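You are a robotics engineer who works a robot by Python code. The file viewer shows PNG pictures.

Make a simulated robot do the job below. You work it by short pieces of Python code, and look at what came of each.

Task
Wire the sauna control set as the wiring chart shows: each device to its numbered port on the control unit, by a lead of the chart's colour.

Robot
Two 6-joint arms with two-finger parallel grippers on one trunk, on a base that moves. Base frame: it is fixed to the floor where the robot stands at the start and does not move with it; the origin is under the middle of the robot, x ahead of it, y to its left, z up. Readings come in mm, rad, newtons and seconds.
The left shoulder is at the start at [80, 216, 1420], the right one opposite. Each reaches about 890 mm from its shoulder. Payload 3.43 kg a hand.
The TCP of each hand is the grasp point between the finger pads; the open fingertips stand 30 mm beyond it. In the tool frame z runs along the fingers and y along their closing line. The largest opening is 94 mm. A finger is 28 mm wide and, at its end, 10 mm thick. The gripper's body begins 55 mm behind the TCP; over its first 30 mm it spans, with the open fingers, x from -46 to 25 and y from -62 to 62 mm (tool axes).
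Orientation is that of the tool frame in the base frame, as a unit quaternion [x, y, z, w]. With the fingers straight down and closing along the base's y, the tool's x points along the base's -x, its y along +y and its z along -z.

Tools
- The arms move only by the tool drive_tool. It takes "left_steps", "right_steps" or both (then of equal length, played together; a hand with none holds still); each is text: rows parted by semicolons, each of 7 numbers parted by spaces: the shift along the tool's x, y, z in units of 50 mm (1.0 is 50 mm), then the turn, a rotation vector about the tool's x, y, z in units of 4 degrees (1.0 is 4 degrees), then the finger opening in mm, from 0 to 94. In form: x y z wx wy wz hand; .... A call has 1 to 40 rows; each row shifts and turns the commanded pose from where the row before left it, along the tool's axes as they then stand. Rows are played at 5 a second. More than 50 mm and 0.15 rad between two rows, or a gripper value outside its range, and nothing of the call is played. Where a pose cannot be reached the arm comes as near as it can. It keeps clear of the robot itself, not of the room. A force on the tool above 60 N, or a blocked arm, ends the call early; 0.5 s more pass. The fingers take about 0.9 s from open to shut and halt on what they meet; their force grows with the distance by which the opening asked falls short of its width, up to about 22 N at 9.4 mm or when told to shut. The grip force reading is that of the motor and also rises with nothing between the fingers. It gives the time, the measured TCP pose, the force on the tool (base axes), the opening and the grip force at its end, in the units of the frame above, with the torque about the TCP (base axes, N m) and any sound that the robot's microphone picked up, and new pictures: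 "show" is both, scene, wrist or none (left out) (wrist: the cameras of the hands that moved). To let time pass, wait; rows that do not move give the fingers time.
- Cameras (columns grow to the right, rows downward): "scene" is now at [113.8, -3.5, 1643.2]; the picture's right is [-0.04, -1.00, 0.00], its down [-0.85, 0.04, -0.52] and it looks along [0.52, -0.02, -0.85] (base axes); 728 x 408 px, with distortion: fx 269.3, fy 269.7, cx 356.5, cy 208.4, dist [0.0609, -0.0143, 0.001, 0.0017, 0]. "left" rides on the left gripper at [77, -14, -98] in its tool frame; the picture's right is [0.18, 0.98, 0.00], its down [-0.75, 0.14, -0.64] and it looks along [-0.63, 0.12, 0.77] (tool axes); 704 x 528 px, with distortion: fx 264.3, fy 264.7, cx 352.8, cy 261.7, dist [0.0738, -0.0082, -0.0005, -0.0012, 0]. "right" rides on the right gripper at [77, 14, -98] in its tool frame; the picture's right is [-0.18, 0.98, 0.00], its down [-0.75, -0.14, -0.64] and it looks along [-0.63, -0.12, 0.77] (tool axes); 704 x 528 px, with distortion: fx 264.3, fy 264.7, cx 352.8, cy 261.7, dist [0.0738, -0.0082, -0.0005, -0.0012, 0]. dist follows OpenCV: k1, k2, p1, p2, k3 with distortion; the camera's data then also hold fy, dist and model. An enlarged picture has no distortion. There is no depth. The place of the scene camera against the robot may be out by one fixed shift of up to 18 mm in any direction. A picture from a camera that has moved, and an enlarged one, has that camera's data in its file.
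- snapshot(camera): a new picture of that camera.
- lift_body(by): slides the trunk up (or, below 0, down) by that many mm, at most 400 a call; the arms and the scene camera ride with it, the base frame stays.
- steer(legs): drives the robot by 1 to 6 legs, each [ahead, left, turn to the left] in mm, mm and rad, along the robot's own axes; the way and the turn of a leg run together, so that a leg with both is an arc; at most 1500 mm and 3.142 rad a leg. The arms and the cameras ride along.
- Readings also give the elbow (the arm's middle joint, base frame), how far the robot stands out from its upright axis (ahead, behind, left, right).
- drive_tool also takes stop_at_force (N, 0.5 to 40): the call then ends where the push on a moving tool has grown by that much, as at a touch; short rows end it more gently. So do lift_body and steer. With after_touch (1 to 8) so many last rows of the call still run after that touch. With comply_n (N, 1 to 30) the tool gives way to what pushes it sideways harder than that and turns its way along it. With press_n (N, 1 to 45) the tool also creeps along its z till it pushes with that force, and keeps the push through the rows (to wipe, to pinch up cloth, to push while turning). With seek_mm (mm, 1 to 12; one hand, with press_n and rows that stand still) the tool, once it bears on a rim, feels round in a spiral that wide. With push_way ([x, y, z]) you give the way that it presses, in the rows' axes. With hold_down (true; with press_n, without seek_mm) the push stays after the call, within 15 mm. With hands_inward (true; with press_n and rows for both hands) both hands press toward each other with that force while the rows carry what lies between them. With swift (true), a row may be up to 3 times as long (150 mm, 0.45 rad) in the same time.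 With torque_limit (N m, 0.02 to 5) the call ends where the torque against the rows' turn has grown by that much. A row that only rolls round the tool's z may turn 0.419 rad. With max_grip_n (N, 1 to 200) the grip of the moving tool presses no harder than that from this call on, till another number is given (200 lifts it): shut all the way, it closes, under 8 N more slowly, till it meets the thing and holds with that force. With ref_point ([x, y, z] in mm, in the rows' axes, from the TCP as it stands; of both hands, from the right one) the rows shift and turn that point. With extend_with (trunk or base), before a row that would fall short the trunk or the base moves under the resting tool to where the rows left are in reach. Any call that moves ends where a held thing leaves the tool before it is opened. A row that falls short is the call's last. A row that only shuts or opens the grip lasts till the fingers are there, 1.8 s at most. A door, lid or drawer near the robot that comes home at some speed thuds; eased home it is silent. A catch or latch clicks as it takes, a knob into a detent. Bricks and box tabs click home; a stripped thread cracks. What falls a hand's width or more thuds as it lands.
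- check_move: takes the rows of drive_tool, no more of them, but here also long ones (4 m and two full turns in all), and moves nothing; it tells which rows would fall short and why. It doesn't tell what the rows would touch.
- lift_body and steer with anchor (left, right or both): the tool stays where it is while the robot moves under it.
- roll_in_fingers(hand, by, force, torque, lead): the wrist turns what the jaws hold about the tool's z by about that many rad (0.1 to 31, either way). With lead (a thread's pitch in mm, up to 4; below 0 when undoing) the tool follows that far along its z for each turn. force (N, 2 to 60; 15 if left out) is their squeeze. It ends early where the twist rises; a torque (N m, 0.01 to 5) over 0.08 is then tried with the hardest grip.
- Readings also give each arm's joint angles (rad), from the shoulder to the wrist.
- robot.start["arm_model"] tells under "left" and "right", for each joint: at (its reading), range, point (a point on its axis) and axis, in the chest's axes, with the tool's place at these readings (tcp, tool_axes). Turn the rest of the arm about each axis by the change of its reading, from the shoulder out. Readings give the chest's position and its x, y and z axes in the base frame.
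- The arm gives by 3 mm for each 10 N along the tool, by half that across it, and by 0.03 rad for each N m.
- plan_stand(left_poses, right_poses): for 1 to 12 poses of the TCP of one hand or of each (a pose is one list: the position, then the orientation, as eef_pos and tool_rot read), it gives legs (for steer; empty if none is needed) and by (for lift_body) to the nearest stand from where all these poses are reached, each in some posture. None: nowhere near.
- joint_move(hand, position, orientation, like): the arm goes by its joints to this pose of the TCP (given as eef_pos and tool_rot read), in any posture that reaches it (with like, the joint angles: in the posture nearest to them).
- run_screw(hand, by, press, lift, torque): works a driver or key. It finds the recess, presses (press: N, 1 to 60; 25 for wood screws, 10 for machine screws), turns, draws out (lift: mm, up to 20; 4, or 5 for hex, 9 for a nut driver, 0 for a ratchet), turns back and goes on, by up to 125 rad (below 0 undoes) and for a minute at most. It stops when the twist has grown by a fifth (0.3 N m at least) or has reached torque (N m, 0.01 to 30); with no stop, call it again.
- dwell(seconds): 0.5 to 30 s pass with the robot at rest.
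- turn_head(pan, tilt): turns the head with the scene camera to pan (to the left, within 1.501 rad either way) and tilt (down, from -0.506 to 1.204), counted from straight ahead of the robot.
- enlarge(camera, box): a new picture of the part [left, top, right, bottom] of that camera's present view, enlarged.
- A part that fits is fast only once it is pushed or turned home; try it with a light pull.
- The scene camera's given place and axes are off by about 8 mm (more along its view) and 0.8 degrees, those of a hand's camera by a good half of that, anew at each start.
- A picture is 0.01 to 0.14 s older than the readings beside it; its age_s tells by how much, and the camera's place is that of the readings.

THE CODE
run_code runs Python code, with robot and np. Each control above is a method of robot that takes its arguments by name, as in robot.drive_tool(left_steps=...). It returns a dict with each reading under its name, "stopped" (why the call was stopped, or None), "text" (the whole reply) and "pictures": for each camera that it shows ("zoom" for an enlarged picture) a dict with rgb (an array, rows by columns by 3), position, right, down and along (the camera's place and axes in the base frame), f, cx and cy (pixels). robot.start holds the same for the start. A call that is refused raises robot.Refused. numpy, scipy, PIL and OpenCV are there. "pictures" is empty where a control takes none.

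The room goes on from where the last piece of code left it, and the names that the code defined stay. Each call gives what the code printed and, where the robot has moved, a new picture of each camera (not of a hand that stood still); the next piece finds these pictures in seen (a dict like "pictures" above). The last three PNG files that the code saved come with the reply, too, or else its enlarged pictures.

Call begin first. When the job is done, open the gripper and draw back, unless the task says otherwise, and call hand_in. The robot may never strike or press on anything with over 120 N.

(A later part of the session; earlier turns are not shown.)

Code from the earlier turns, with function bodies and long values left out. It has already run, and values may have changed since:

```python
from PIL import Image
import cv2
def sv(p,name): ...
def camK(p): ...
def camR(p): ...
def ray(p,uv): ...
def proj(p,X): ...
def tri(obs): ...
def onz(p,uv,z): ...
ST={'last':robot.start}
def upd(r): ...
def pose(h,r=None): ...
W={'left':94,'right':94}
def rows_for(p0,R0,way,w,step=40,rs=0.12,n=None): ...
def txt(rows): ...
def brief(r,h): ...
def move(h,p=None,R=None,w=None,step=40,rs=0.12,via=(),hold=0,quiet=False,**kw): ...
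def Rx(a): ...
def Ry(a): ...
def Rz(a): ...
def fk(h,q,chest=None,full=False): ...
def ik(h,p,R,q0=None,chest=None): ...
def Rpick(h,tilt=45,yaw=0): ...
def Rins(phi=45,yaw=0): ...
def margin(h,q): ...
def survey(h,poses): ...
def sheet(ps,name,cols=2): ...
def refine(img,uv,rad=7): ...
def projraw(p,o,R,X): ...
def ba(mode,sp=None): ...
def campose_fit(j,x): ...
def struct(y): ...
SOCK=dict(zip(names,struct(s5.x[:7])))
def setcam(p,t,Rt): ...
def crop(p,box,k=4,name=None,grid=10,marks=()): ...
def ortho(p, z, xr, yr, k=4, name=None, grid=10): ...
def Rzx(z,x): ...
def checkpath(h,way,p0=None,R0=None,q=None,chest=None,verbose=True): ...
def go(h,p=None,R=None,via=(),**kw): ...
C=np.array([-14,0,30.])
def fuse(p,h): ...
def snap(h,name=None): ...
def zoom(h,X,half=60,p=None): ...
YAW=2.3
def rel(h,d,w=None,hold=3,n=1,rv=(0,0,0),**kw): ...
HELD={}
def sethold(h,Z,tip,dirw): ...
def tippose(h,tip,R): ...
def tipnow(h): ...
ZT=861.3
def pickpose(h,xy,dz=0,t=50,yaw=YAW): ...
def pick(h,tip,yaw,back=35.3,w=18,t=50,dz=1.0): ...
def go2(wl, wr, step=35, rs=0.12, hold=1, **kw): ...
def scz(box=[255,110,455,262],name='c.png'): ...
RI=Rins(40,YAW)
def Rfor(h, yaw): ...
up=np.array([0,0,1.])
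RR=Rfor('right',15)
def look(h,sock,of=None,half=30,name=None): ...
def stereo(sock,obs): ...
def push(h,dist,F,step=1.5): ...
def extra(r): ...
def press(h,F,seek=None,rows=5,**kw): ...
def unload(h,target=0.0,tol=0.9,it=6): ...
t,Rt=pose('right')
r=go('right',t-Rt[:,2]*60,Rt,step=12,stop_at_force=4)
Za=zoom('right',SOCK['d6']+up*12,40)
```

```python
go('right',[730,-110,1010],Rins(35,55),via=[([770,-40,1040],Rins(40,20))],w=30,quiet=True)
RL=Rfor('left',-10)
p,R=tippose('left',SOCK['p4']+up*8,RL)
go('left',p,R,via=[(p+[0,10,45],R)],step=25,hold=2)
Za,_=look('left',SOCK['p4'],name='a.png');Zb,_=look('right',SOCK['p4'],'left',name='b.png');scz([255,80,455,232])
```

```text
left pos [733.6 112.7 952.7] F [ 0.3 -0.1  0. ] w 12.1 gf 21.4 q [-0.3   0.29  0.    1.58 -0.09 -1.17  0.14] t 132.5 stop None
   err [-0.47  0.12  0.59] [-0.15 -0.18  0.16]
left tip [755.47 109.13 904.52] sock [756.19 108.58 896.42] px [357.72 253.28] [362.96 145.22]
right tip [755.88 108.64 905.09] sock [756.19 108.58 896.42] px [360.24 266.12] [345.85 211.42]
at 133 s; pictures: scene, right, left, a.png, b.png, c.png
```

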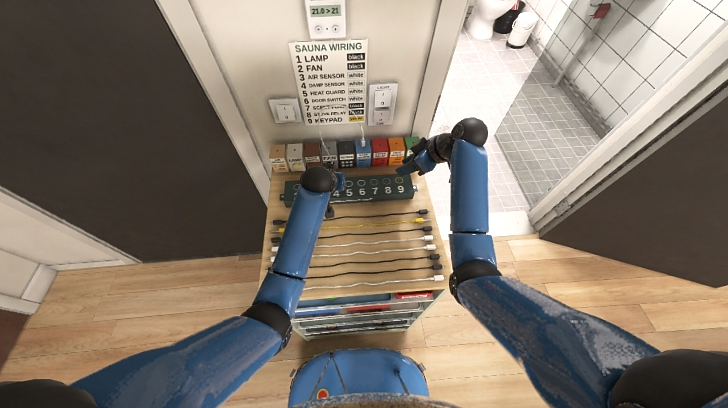

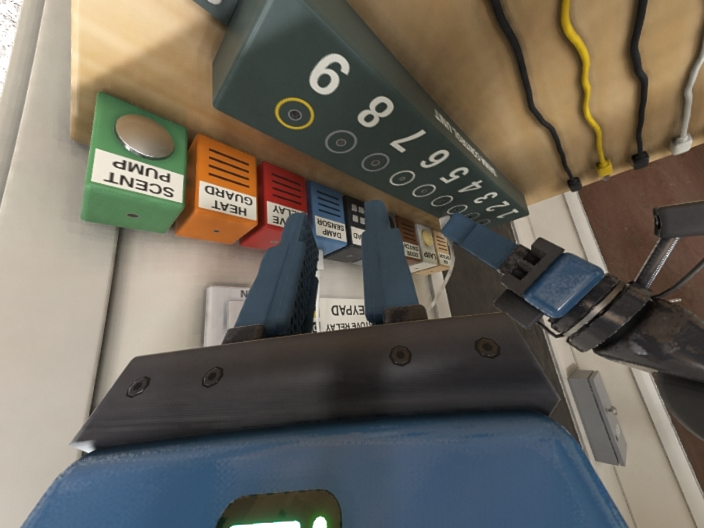

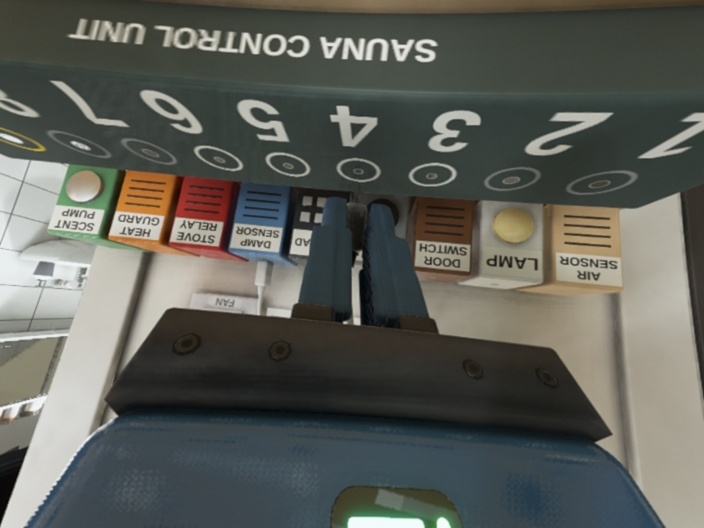

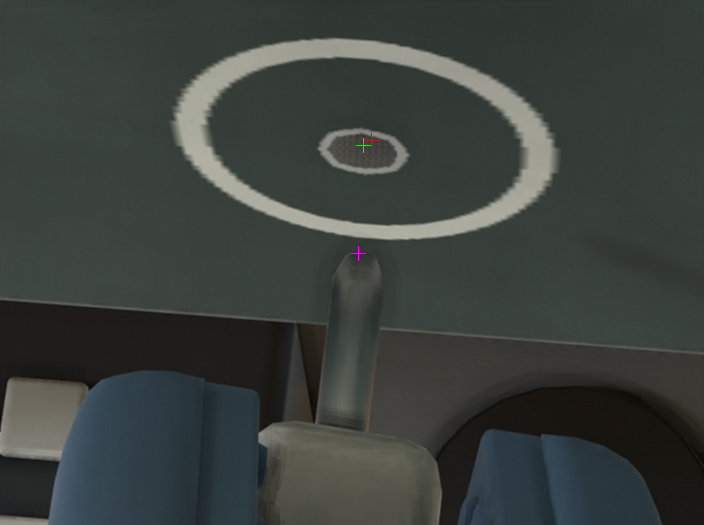

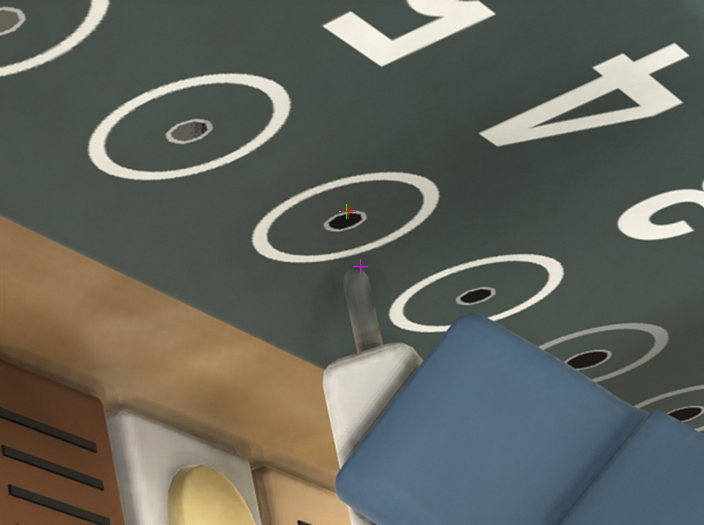

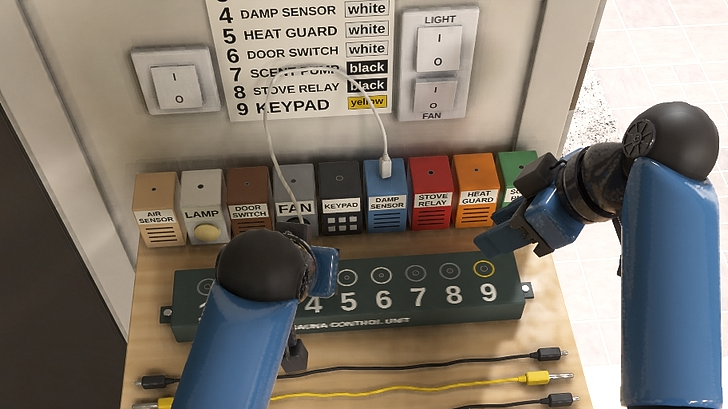

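```python
dl=stereo(SOCK['p4'],[(Za,(364,151),(358,251)),(Zb,(345,221),(356,267))])
r=rel('left',[-dl[0],-dl[1],-(dl[2]-3)],n=2,hold=2)
r=press('left',12,seek=2.5)
if tipnow('left')[0][2]<SOCK['p4'][2]-4: r=press('left',18,rows=8)
Za,_=look('left',SOCK['p4'],name='a.png');Zb,_=look('right',SOCK['p4'],'left',name='b.png')
```

```text
tip-sock [0.03 0.38 7.14] res [-0.04 -0.23 -0.04  0.49]
tip [755.22 109.53 887.08] F [-1.2, 1.0, 2.9] w 12.1 t 136.9 ['the left tool went since the first touch: [-2.3, 0.8, -9.5]', 'stopped in row 5 (left hand): it sank and bears again, or is held from two sides; the commanded pose is now the measured one']
tip [757.   108.74 882.5 ] F [-1.9, 2.3, 17.7] w 12.1 t 138.7 ['heard: snap']
left tip [756.74 108.73 882.24] sock [756.19 108.58 896.42] px [374.98  88.93] [348.71 292.25]
right tip [757.   108.74 882.5 ] sock [756.19 108.58 896.42] px [343.41 189.59] [366.95 273.85]
at 139 s; pictures: scene, left, a.png, b.png
```

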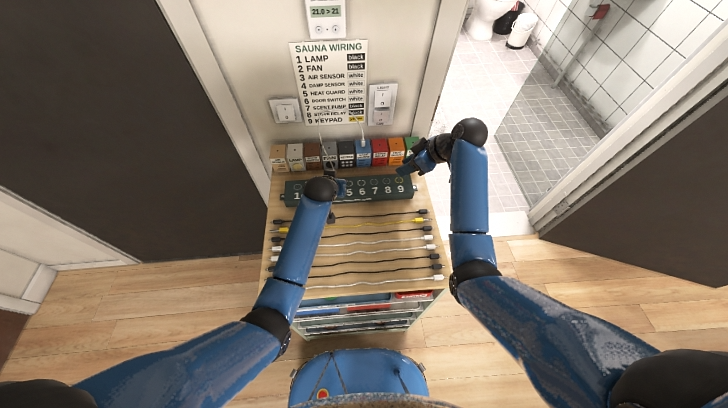

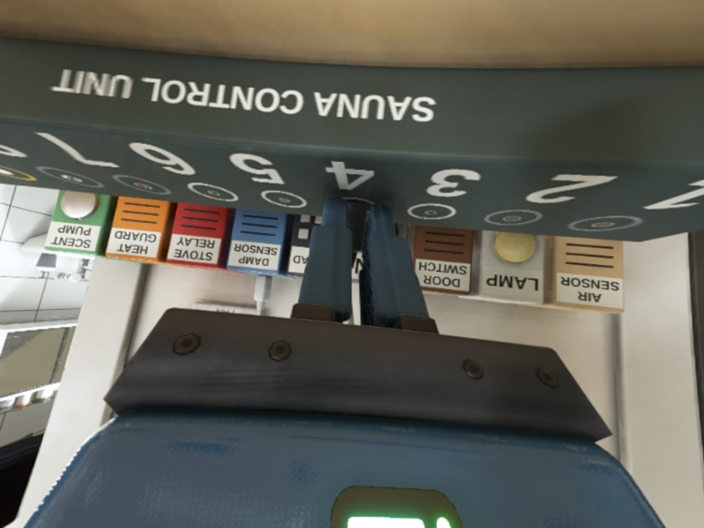

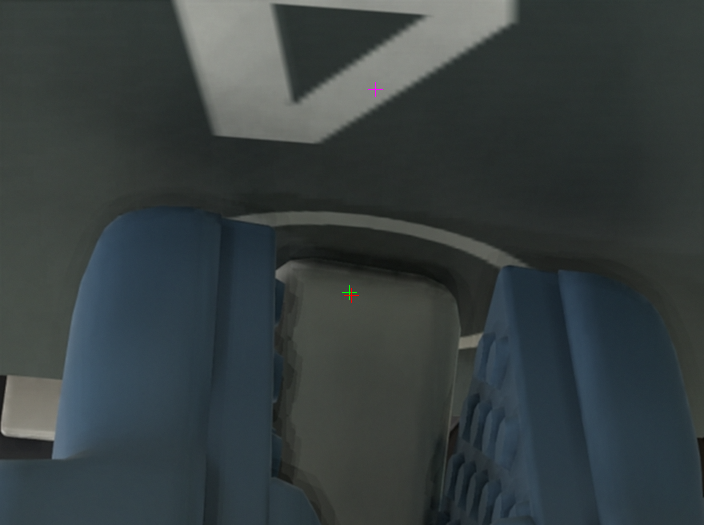

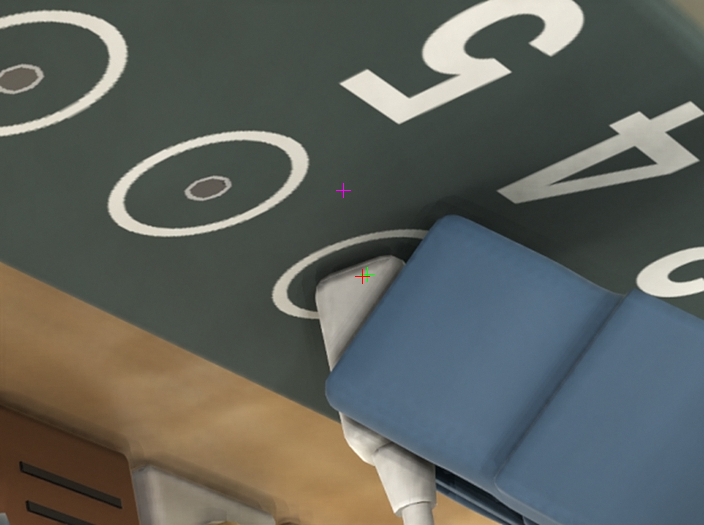

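```python
def release(h,w=22,back=70):
    unload(h,0.5,tol=2.0,it=4)
    r=rel(h,[0,0,0],w=w,hold=4);print('open F',r[h+'_wrist_force'],r[h+'_width'],extra(r))
    t,Rt=pose(h)
    r=go(h,t-Rt[:,2]*back,Rt,step=12,stop_at_force=4,quiet=True);print('back F',r[h+'_wrist_force'],extra(r))
    return r
release('left')
Za=zoom('left',SOCK['p4']+up*12,40);sv(Za,'a.png')
go('left',[650,260,1010],Rins(35,-10),quiet=True)
scz([255,80,455,232])
```

```text
unloaded F [-0.4, -1.1, 1.3] tip [756.7  107.84 883.88] []
open F [-0.2, 1.1, 0.2] 21.8 []
back F [0.1, 0.9, -0.4] []
at 148 s; pictures: scene, left, a.png, c.png
```

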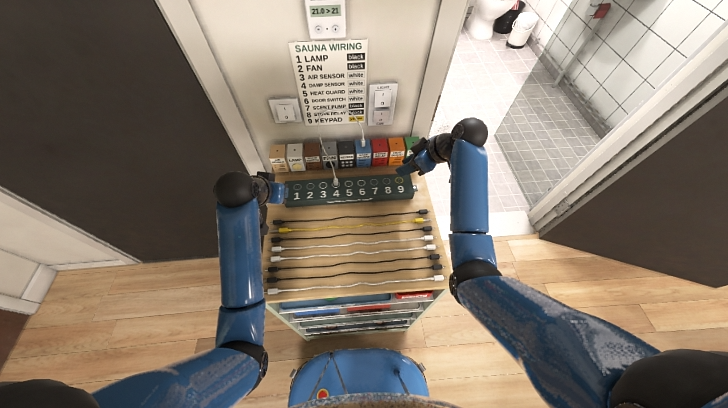

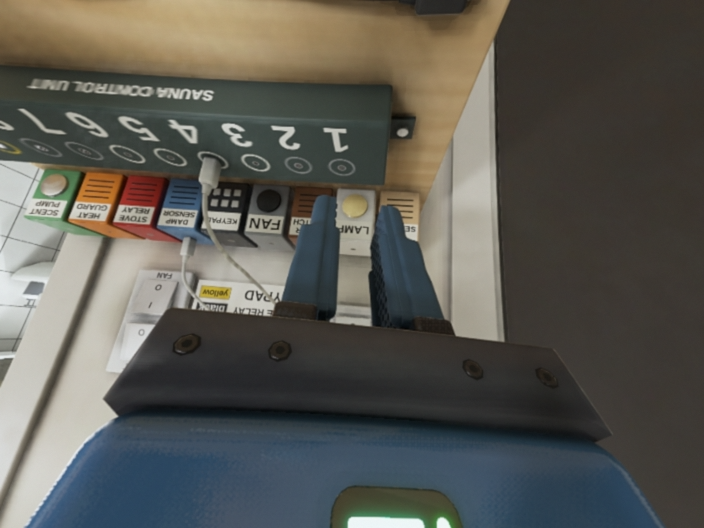

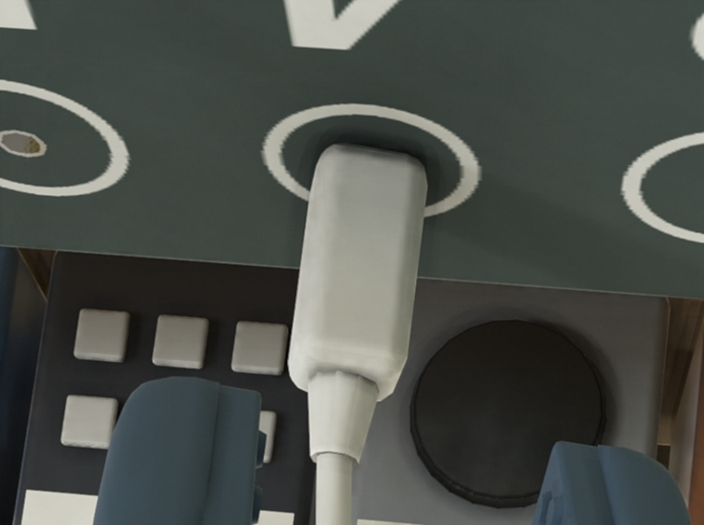

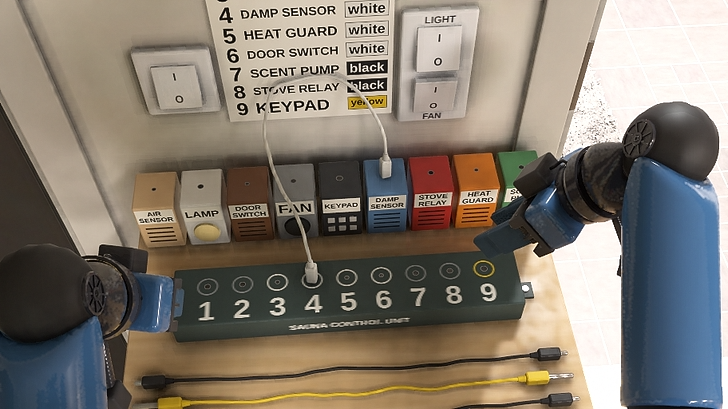

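```python
def hover(h,xy,name='a.png',via=(),dz=50):
    p,R=pickpose(h,xy,dz)
    go(h,p,R,w=34,via=via,hold=2,quiet=True)
    s=1 if h=='left' else -1
    P=snap(h);X=np.array([xy[0],xy[1]+s*12,867.6]);Z=zoom(h,X,65,P)
    x0=int(round(xy[0]/5)*5);y0=int(round(X[1]/5)*5)
    ortho(Z,867.6,(x0-35,x0+35),(y0-50,y0+50),10,name,5);print('ortho top x',x0+35,'left y',y0+50)
    return Z
hover('left',(638,283))
```

```text
ortho top x 675 left y 345
at 152 s; pictures: scene, left, a.png
```

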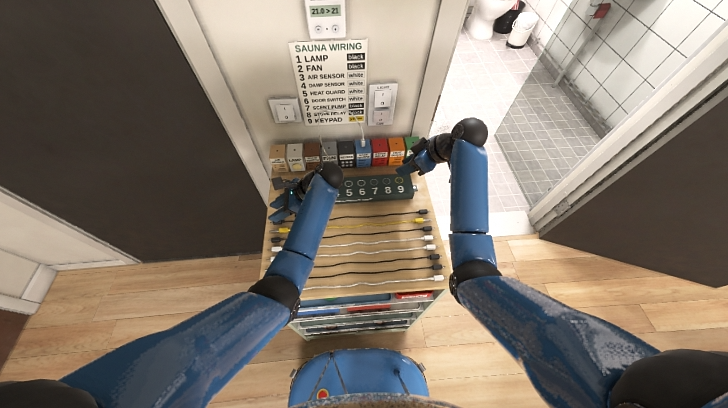

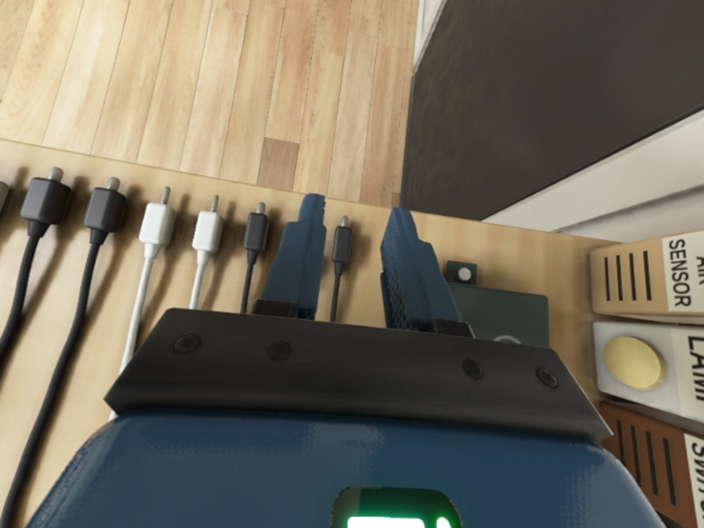

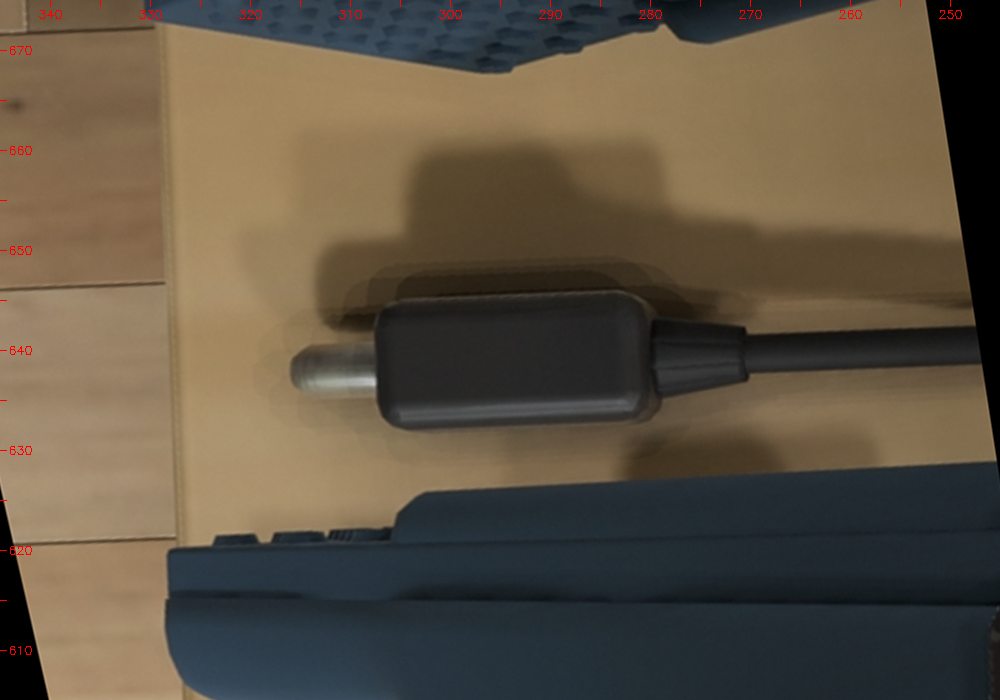

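```python
BACK={'W':35.5,'K':31.2,'Y':51.5};PIN={'W':14,'K':9.5,'Y':30}
HOV={}
def hover(h,xy,name='a.png',via=(),dz=50):
    p,R=pickpose(h,xy,dz)
    go(h,p,R,w=34,via=via,hold=2,quiet=True)
    return hlook(h,xy,name)
def hlook(h,xy,name='a.png'):
    s=1 if h=='left' else -1
    P=snap(h);X=np.array([xy[0],xy[1]+s*12,867.6]);Z=zoom(h,X,65,P)
    x0=int(round(xy[0]/5)*5);y0=int(round(X[1]/5)*5)
    ortho(Z,867.6,(x0-35,x0+35),(y0-50,y0+50),10,name,5);HOV[h]=(Z,x0+35,y0+50)
    return Z
def relto(h,T0,R0,T1,R1,n,hold=0,**kw):
    rows=rows_for(T0,R0,[(T1,R1)],W[h],n=n)+[[0]*6+[W[h]]]*hold
    return upd(robot.drive_tool(**{h+'_steps':txt(rows)},**kw))
def pick(h,tpx,bpx,kind,w=20,dz=0.8,name='b.png'):
    Z,X0_,Y0_=HOV[h];s=1 if h=='left' else -1
    tip=np.array([X0_-tpx[1]/10,Y0_-tpx[0]/10]);bt=np.array([X0_-bpx[1]/10,Y0_-bpx[0]/10])
    d=(tip-bt)/np.linalg.norm(tip-bt);yaw=np.degrees(np.arctan2(-s*d[0],s*d[1]));xy=tip-BACK[kind]*d
    print('tip',tip,'yaw',yaw)
    p1,R=pickpose(h,xy,18,50,yaw);p2,_=pickpose(h,xy,dz,50,yaw)
    assert checkpath(h,[(p1,R),(p2,R)])
    W[h]=w;r=relto(h,Z['T'],Z['RT'],p1,R,4,hold=2)
    r=relto(h,p1,R,p2,R,6,stop_at_force=5)
    t_,Rt=pose(h);c=t_+Rt@C;print('corner',c,'want',xy,ZT+dz,'F',r[h+'_wrist_force'],extra(r))
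    if c[2]>ZT+3.5 and r['stopped']: raise RuntimeError('stopped high')
    if r['stopped']: rel(h,[0,0,1],hold=1)
    r=rel(h,[0,0,0],w=0,hold=5);print('w',r[h+'_width'],'gf',r[h+'_gripper_force'],'F',r[h+'_wrist_force'])
    P=snap(h);Z=zoom(h,np.r_[xy+BACK[kind]*.5*d,867.6],50,P)
    tw=np.r_[tip,867.6];tt=Z['RT'].T@(tw-Z['T']);tt[1]=0.2
    HELD[h]=dict(tip=tt,d=np.array([np.cos(np.radians(50)),0,np.sin(np.radians(50))]),kind=kind);print(HELD[h])
    im=Z['rgb'].copy();u=proj(Z,Z['T']+Z['RT']@tt)[0];cv2.drawMarker(im,tuple(np.round(u).astype(int)),(255,0,255),0,14,1);Image.fromarray(im).save(name)
    if not 10.5<r[h+'_width']<14: raise RuntimeError('width')
def liftwait(h,t=10,R=None,d=(-3,-4,58)):
    s=1 if h=='left' else -1;t0,Rt=pose(h)
    go(h,t0+[d[0],s*d[1],d[2]],Rpick(h,t,YAW) if R is None else R,via=[(t0+[0,-3*s,22],Rt)],step=15,rs=0.1,quiet=True)
HOV['left']=(None,675,345)
Z=hlook('left',(638,283))
pick('left',(290,369),(748,353),'K')
liftwait('left')
hover('right',(657,-160),via=[([680,-150,1000],Rins(35,0))])
```

```text
tip [638.1 316. ] yaw 2.0007856166686064
corner [639.28 283.75 861.63] want [639.19 284.82] 862.0999999999999 F [-0.2, 0.2, 0.3] []
w 12.2 gf 22.3 F [-0.1, 0.6, -0.2]
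{'tip': array([11.39,  0.2 , 50.9 ]), 'd': array([0.64, 0.  , 0.77]), 'kind': 'K'}
at 165 s; pictures: scene, right, left, b.png, a.png
```

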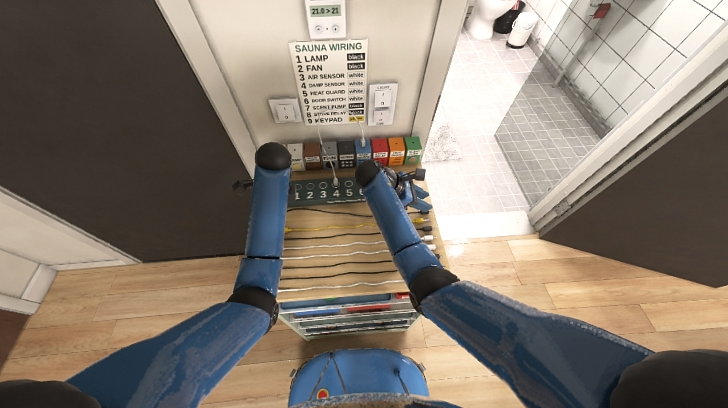

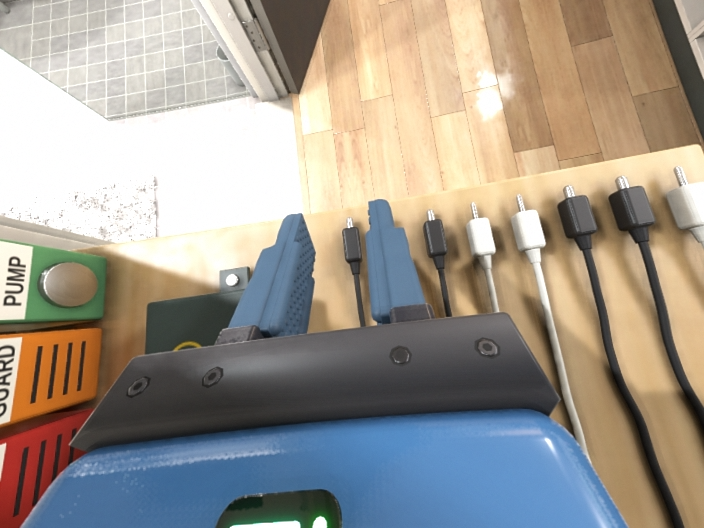

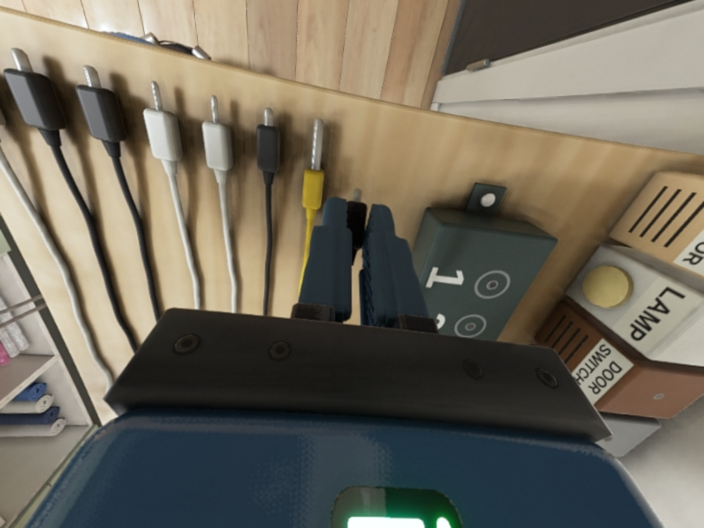

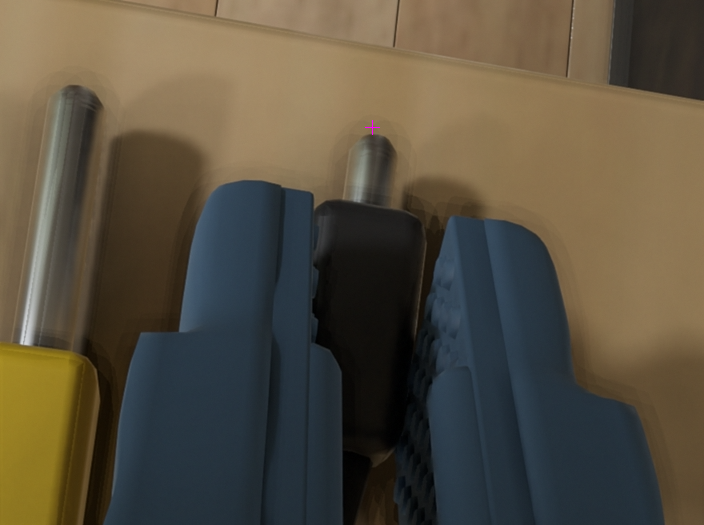

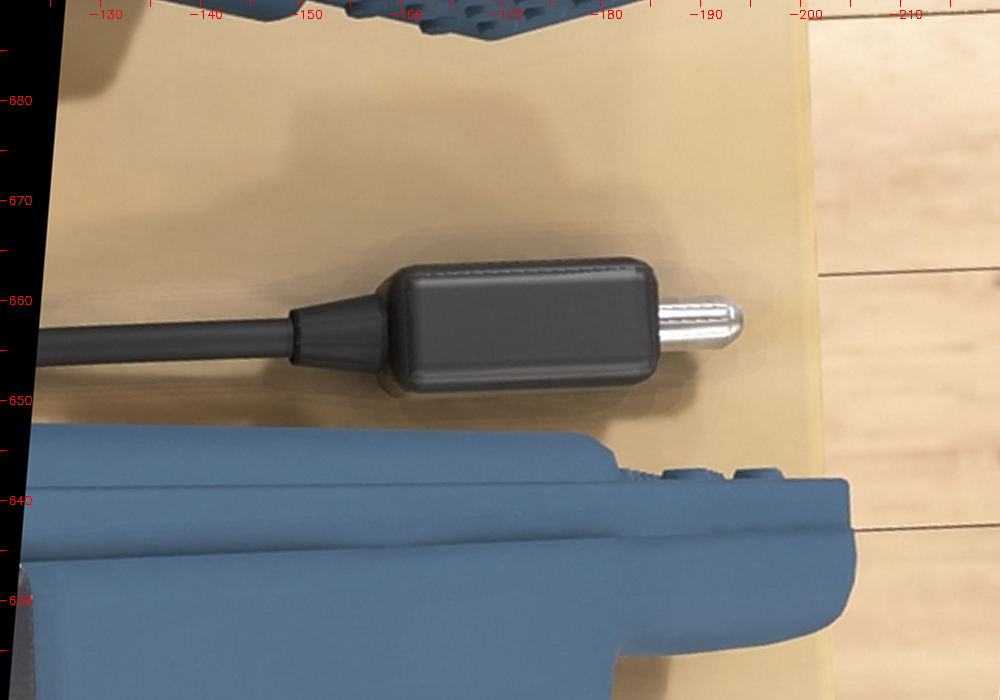

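```python
pick('right',(744,322),(291,338),'K')
def turnup(x=690,z=965,yl=215,yr=-85):
    t,Rt=pose('right');go('right',t+[-2,3,25],Rt,step=12,quiet=True)
    tl=tipnow('left')[0];tr=tipnow('right')[0]
    go2([tippose('left',[tl[0]+5,tl[1]-25,925],Rpick('left',10,YAW)),tippose('left',[x,yl,z],RI)],[tippose('right',[tr[0]+5,tr[1]+50,925],Rpick('right',10,YAW)),tippose('right',[x,yr,z],RI)])
turnup()
RR=Rfor('right',25);RL=Rfor('left',-25)
go2([tippose('left',[690,130,975],RL),tippose('left',[700,100,970],RL)],[tippose('right',[830,-70,985],RR),tippose('right',SOCK['d7']+up*8,RR)],hold=2)
Za,_=look('right',SOCK['d7'],name='a.png');Zb,_=look('left',SOCK['d7'],'right',name='c.png')
```

```text
tip [ 657.8 -194.4] yaw 2.0228510965434925
corner [ 657.87 -163.09  862.45] want [ 656.7  -163.22] 862.0999999999999 F [-0.1, 0.9, 0.3] []
w 12.3 gf 22.5 F [-0.3, -0.9, 0.0]
{'tip': array([10.26,  0.2 , 51.04]), 'd': array([0.64, 0.  , 0.77]), 'kind': 'K'}
PATH BAD left err 7.7 margin 0.0 jump 0.21 [-0.17  0.11  0.    2.   -0.14 -1.43  0.18]
Traceback (most recent call last):
  File "code40", line 7, in <module>
    turnup()
    ~~~~~~^^
  File "code40", line 6, in turnup
    go2([tippose('left',[tl[0]+5,tl[1]-25,925],Rpick('left',10,YAW)),tippose('left',[x,yl,z],RI)],[tippose('right',[tr[0]+5,tr[1]+50,925],Rpick('right',10,YAW)),tippose('right',[x,yr,z],RI)])
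    ~~~^^^^^^^^^^^^^^^^^^^^^^^^^^^^^^^^^^^^^^^^^^^^^^^^^^^^^^^^^^^^^^^^^^^^^^^^^^^^^^^^^^^^^^^^^^^^^^^^^^^^^^^^^^^^^^^^^^^^^^^^^^^^^^^^^^^^^^^^^^^^^^^^^^^^^^^^^^^^^^^^^^^^^^^^^^^^^^^^^^^^^^^^
  File "code28", line 5, in go2
    assert checkpath('left',wl) and checkpath('right',wr)
           ^^^^^^^^^^^^^^^^^^^^^^^^^^^^^^^^^^^^^^^^^^^^^^
AssertionError
at 170 s; pictures: scene, right, b.png
```

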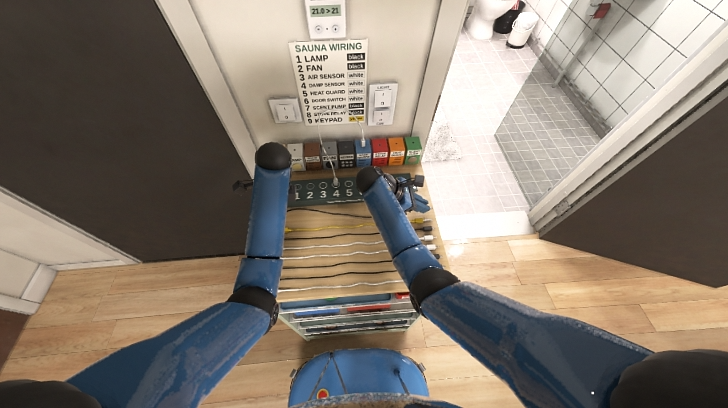

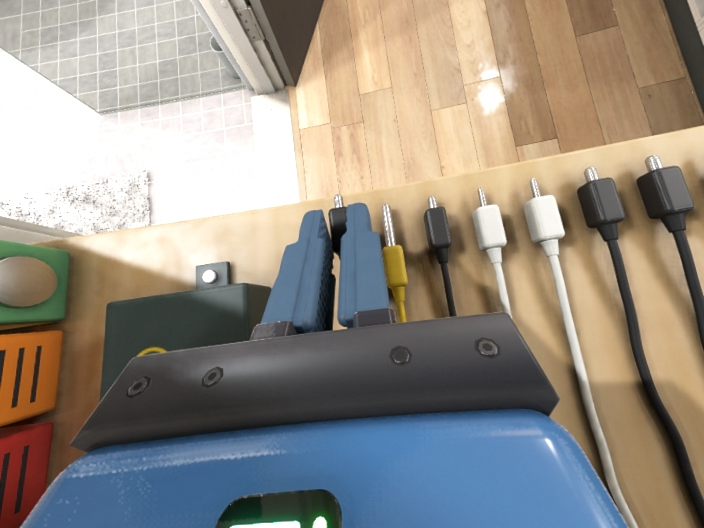

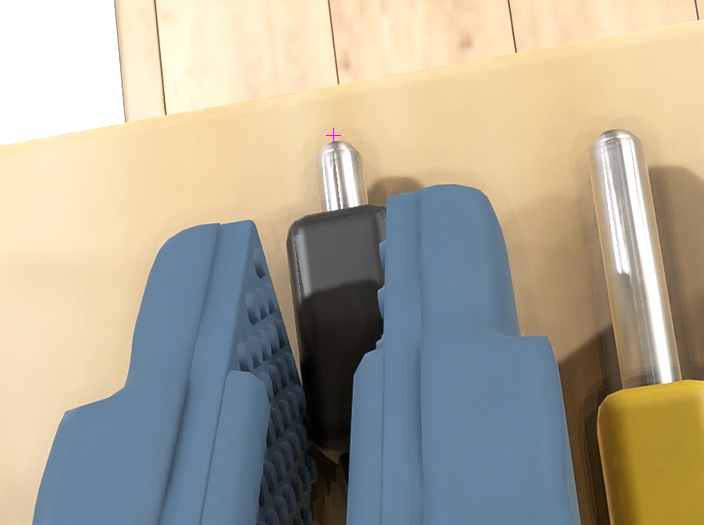

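```python
go2([tippose('left',[690,215,965],RI)],[tippose('right',[690,-85,965],RI)],step=20,rs=0.11)
RR=Rfor('right',25);RL=Rfor('left',-25)
go2([tippose('left',[690,130,975],RL),tippose('left',[700,100,970],RL)],[tippose('right',[830,-70,985],RR),tippose('right',SOCK['d7']+up*8,RR)],hold=2)
Za,_=look('right',SOCK['d7'],name='a.png');Zb,_=look('left',SOCK['d7'],'right',name='c.png')
```

```text
left pos [ 666.3  214.  1010. ] F [ 0.2 -0.6  0.9] w 12.2 gf 22.2 q [-0.17  0.11  0.    2.   -0.13 -1.42  0.19] t 174.6 stop None
right pos [ 662.6  -85.6 1011.5] F [-0.6  0.8  0.4] w 12.3 gf 22.1 q [-0.18  0.11  0.    2.01 -0.09 -1.43  0.12] t 174.6 stop None
left pos [ 678.6  109.6 1015.9] F [-0.5 -0.4  0.7] w 12.2 gf 22.2 q [-0.27  0.21  0.    1.9   0.1  -1.42 -0.14] t 177.2 stop None
right pos [868.6 -53.8 989.3] F [ 0.6 -0.5  0. ] w 12.3 gf 21.8 q [-0.08  0.69  0.    1.03  0.25 -1.07 -0.4 ] t 177.2 stop None
right tip [891.31 -43.28 943.02] sock [889.95 -44.25 935.42] px [360.86 252.49] [339.57 138.4 ]
left tip [891.26 -43.16 943.66] sock [889.95 -44.25 935.42] px [359.72 265.16] [356.89 214.56]
at 177 s; pictures: scene, right, left, a.png, c.png
```

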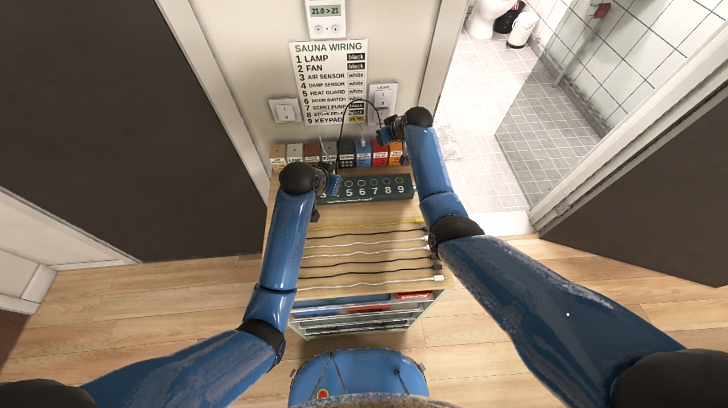

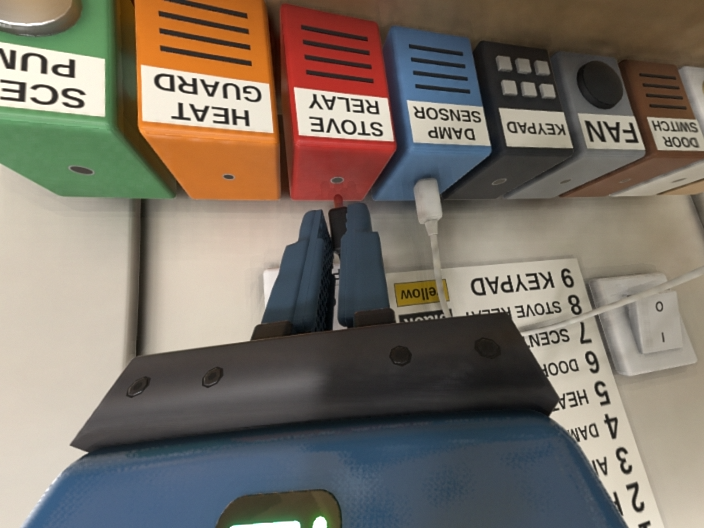

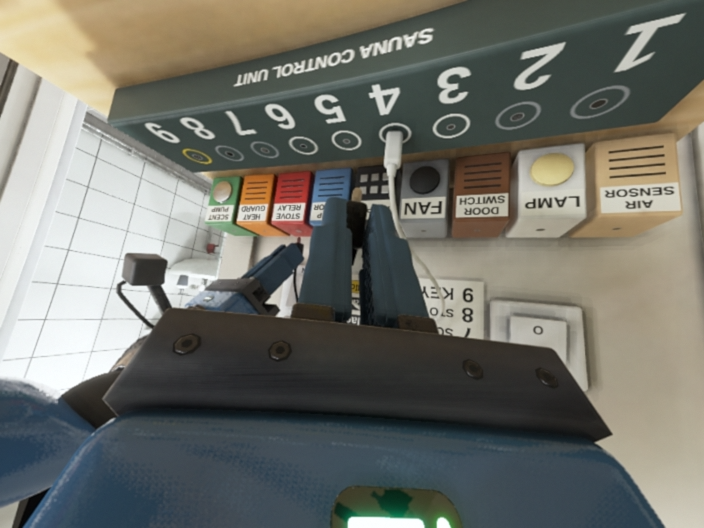

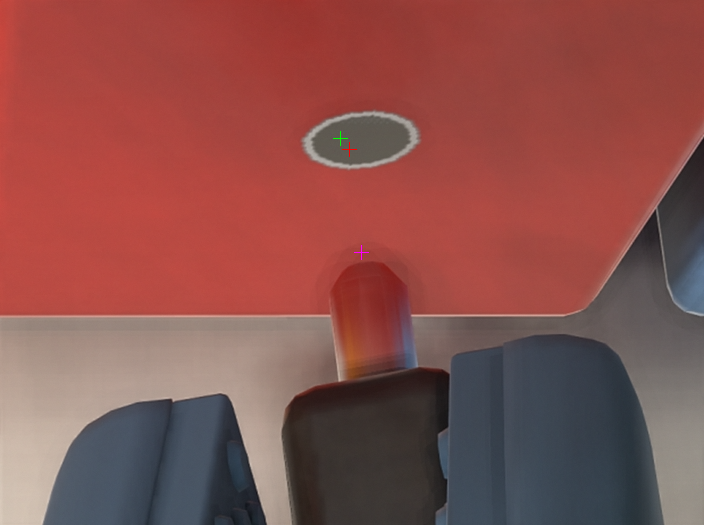

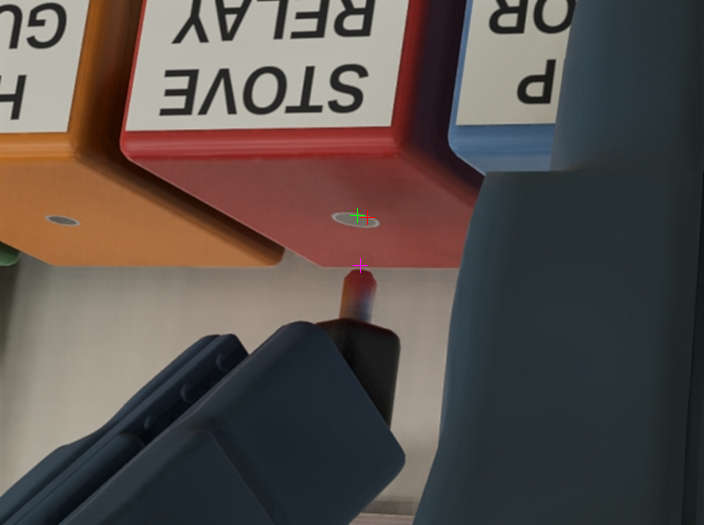

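```python
def insert(h,sk,dl,F=18):
    o='left' if h=='right' else 'right';S_=SOCK[sk];pin=PIN[HELD[h]['kind']]
    r=rel(h,[-dl[0],-dl[1],-(dl[2]-3)],n=2,hold=2)
    r=press(h,12,seek=2.5);snapd='snap' in r['text'].split('head pan')[-1]
    depth=S_[2]-tipnow(h)[0][2]
    if depth>3.5:
        r=press(h,F,rows=8);snapd|='snap' in r['text'].split('head pan')[-1]
    depth=S_[2]-tipnow(h)[0][2];print('depth',depth,'of',pin,'snap',snapd)
    return snapd and depth>pin-2
dl=stereo(SOCK['d7'],[(Za,(361,140),(369,264)),(Zb,(356,220),(360,270))])
ok=insert('right','d7',dl)
Za,_=look('right',SOCK['d7'],name='a.png');Zb,_=look('left',SOCK['d7'],'right',name='b.png')
```

```text
tip-sock [2.84 0.4  7.63] res [ 0.02  0.12 -0.06 -0.3 ]
tip [888.08 -43.55 925.45] F [-3.3, -1.0, 1.5] w 12.3 t 194.3 ['the right tool went since the first touch: [-0.9, -0.3, -8.5]', 'heard: snap', 'stopped in row 5 (right hand): it sank and bears again, or is held from two sides; the commanded pose is now the measured one']
tip [890.   -43.93 923.26] F [-3.8, -1.1, 16.6] w 12.3 t 196.0 []
depth 12.157899811080142 of 9.5 snap True
right tip [889.73 -43.74 922.95] sock [889.95 -44.25 935.42] px [343.92 105.12] [358.01 283.38]
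left tip [890.   -43.93 923.26] sock [889.95 -44.25 935.42] px [365.19 199.47] [353.27 269.24]
at 196 s; pictures: scene, right, left, a.png, b.png
```

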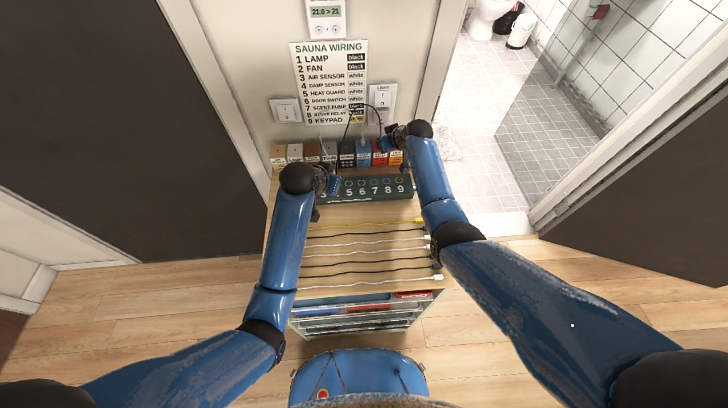

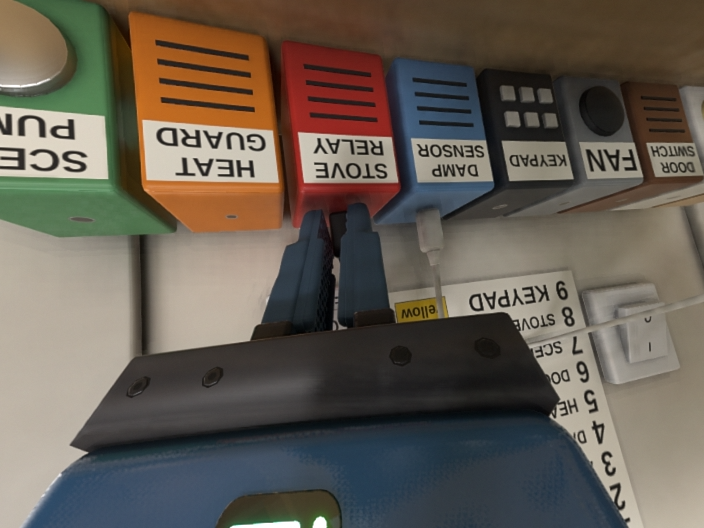

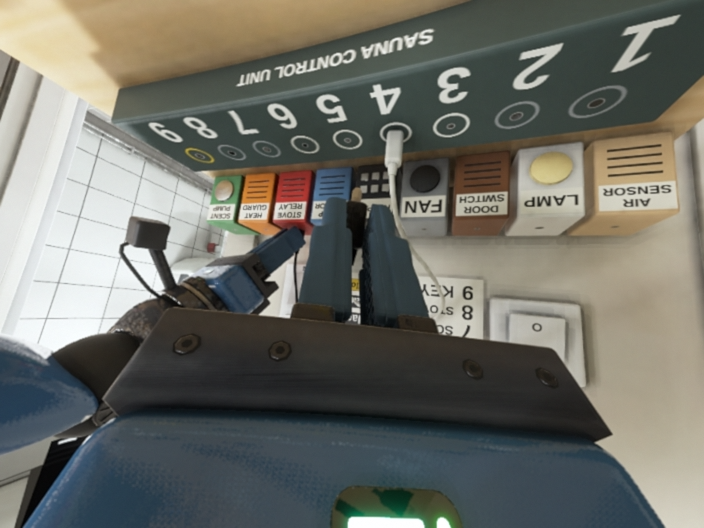

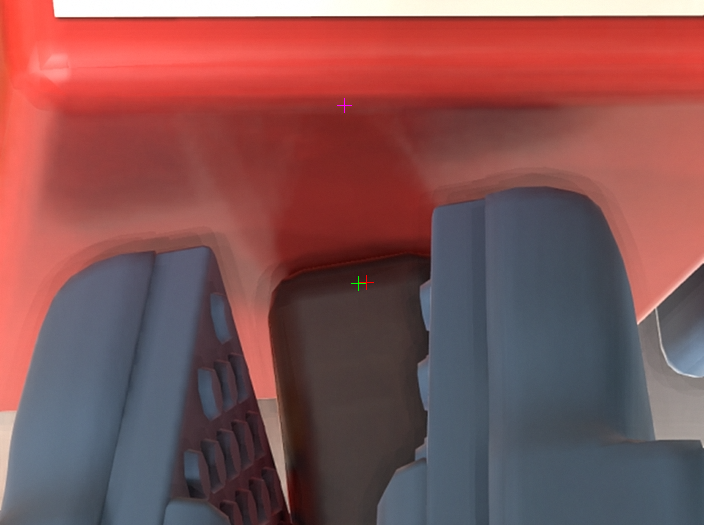

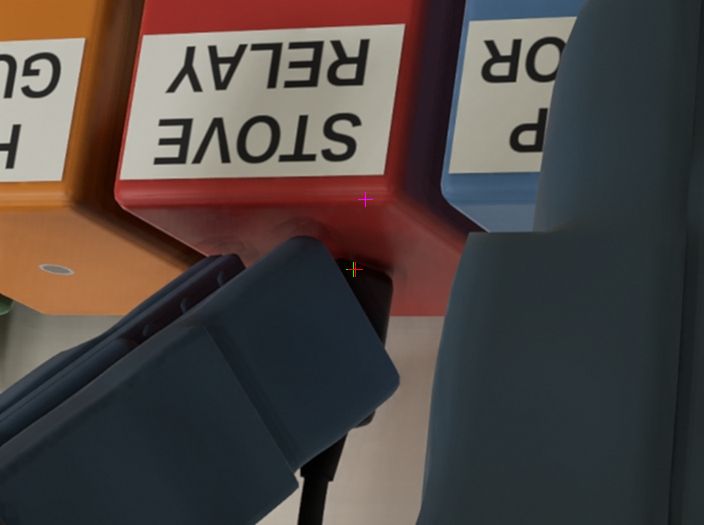

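```python
release('right',back=80)
sv(zoom('right',SOCK['d7']+up*12,40),'c.png')
go('right',[730,-250,1010],Rins(35,60),via=[([780,-140,1040],Rins(40,30))],w=30,quiet=True)
RL=Rfor('left',-20)
p,R=tippose('left',SOCK['p8']+up*8,RL)
go('left',p,R,via=[(p+[-40,20,55],R),(p+[0,0,30],R)],step=25,hold=2)
Za,_=look('left',SOCK['p8'],name='a.png');Zb,_=look('right',SOCK['p8'],'left',name='b.png')
```

```text
unloaded F [1.0, 0.1, -0.5] tip [889.11 -43.25 923.27] []
open F [0.0, 0.0, -0.4] 21.6 []
back F [0.3, 0.0, 0.3] []
left pos [742.  -50.5 951.3] F [-0.1  0.1 -0.1] w 12.2 gf 22.6 q [-0.56  0.5   0.    1.24 -0.15 -1.07  0.23] t 209.6 stop None
   err [1.68 0.77 0.56] [ 0.19  0.04 -0.05]
left tip [764.64 -58.05 905.08] sock [762.93 -59.28 896.42] px [373.15 265.46] [363.57 132.54]
right tip [764.57 -58.38 904.94] sock [762.93 -59.28 896.42] px [354.55 263.17] [352.11 200.46]
at 210 s; pictures: scene, right, left, c.png, a.png, b.png
```

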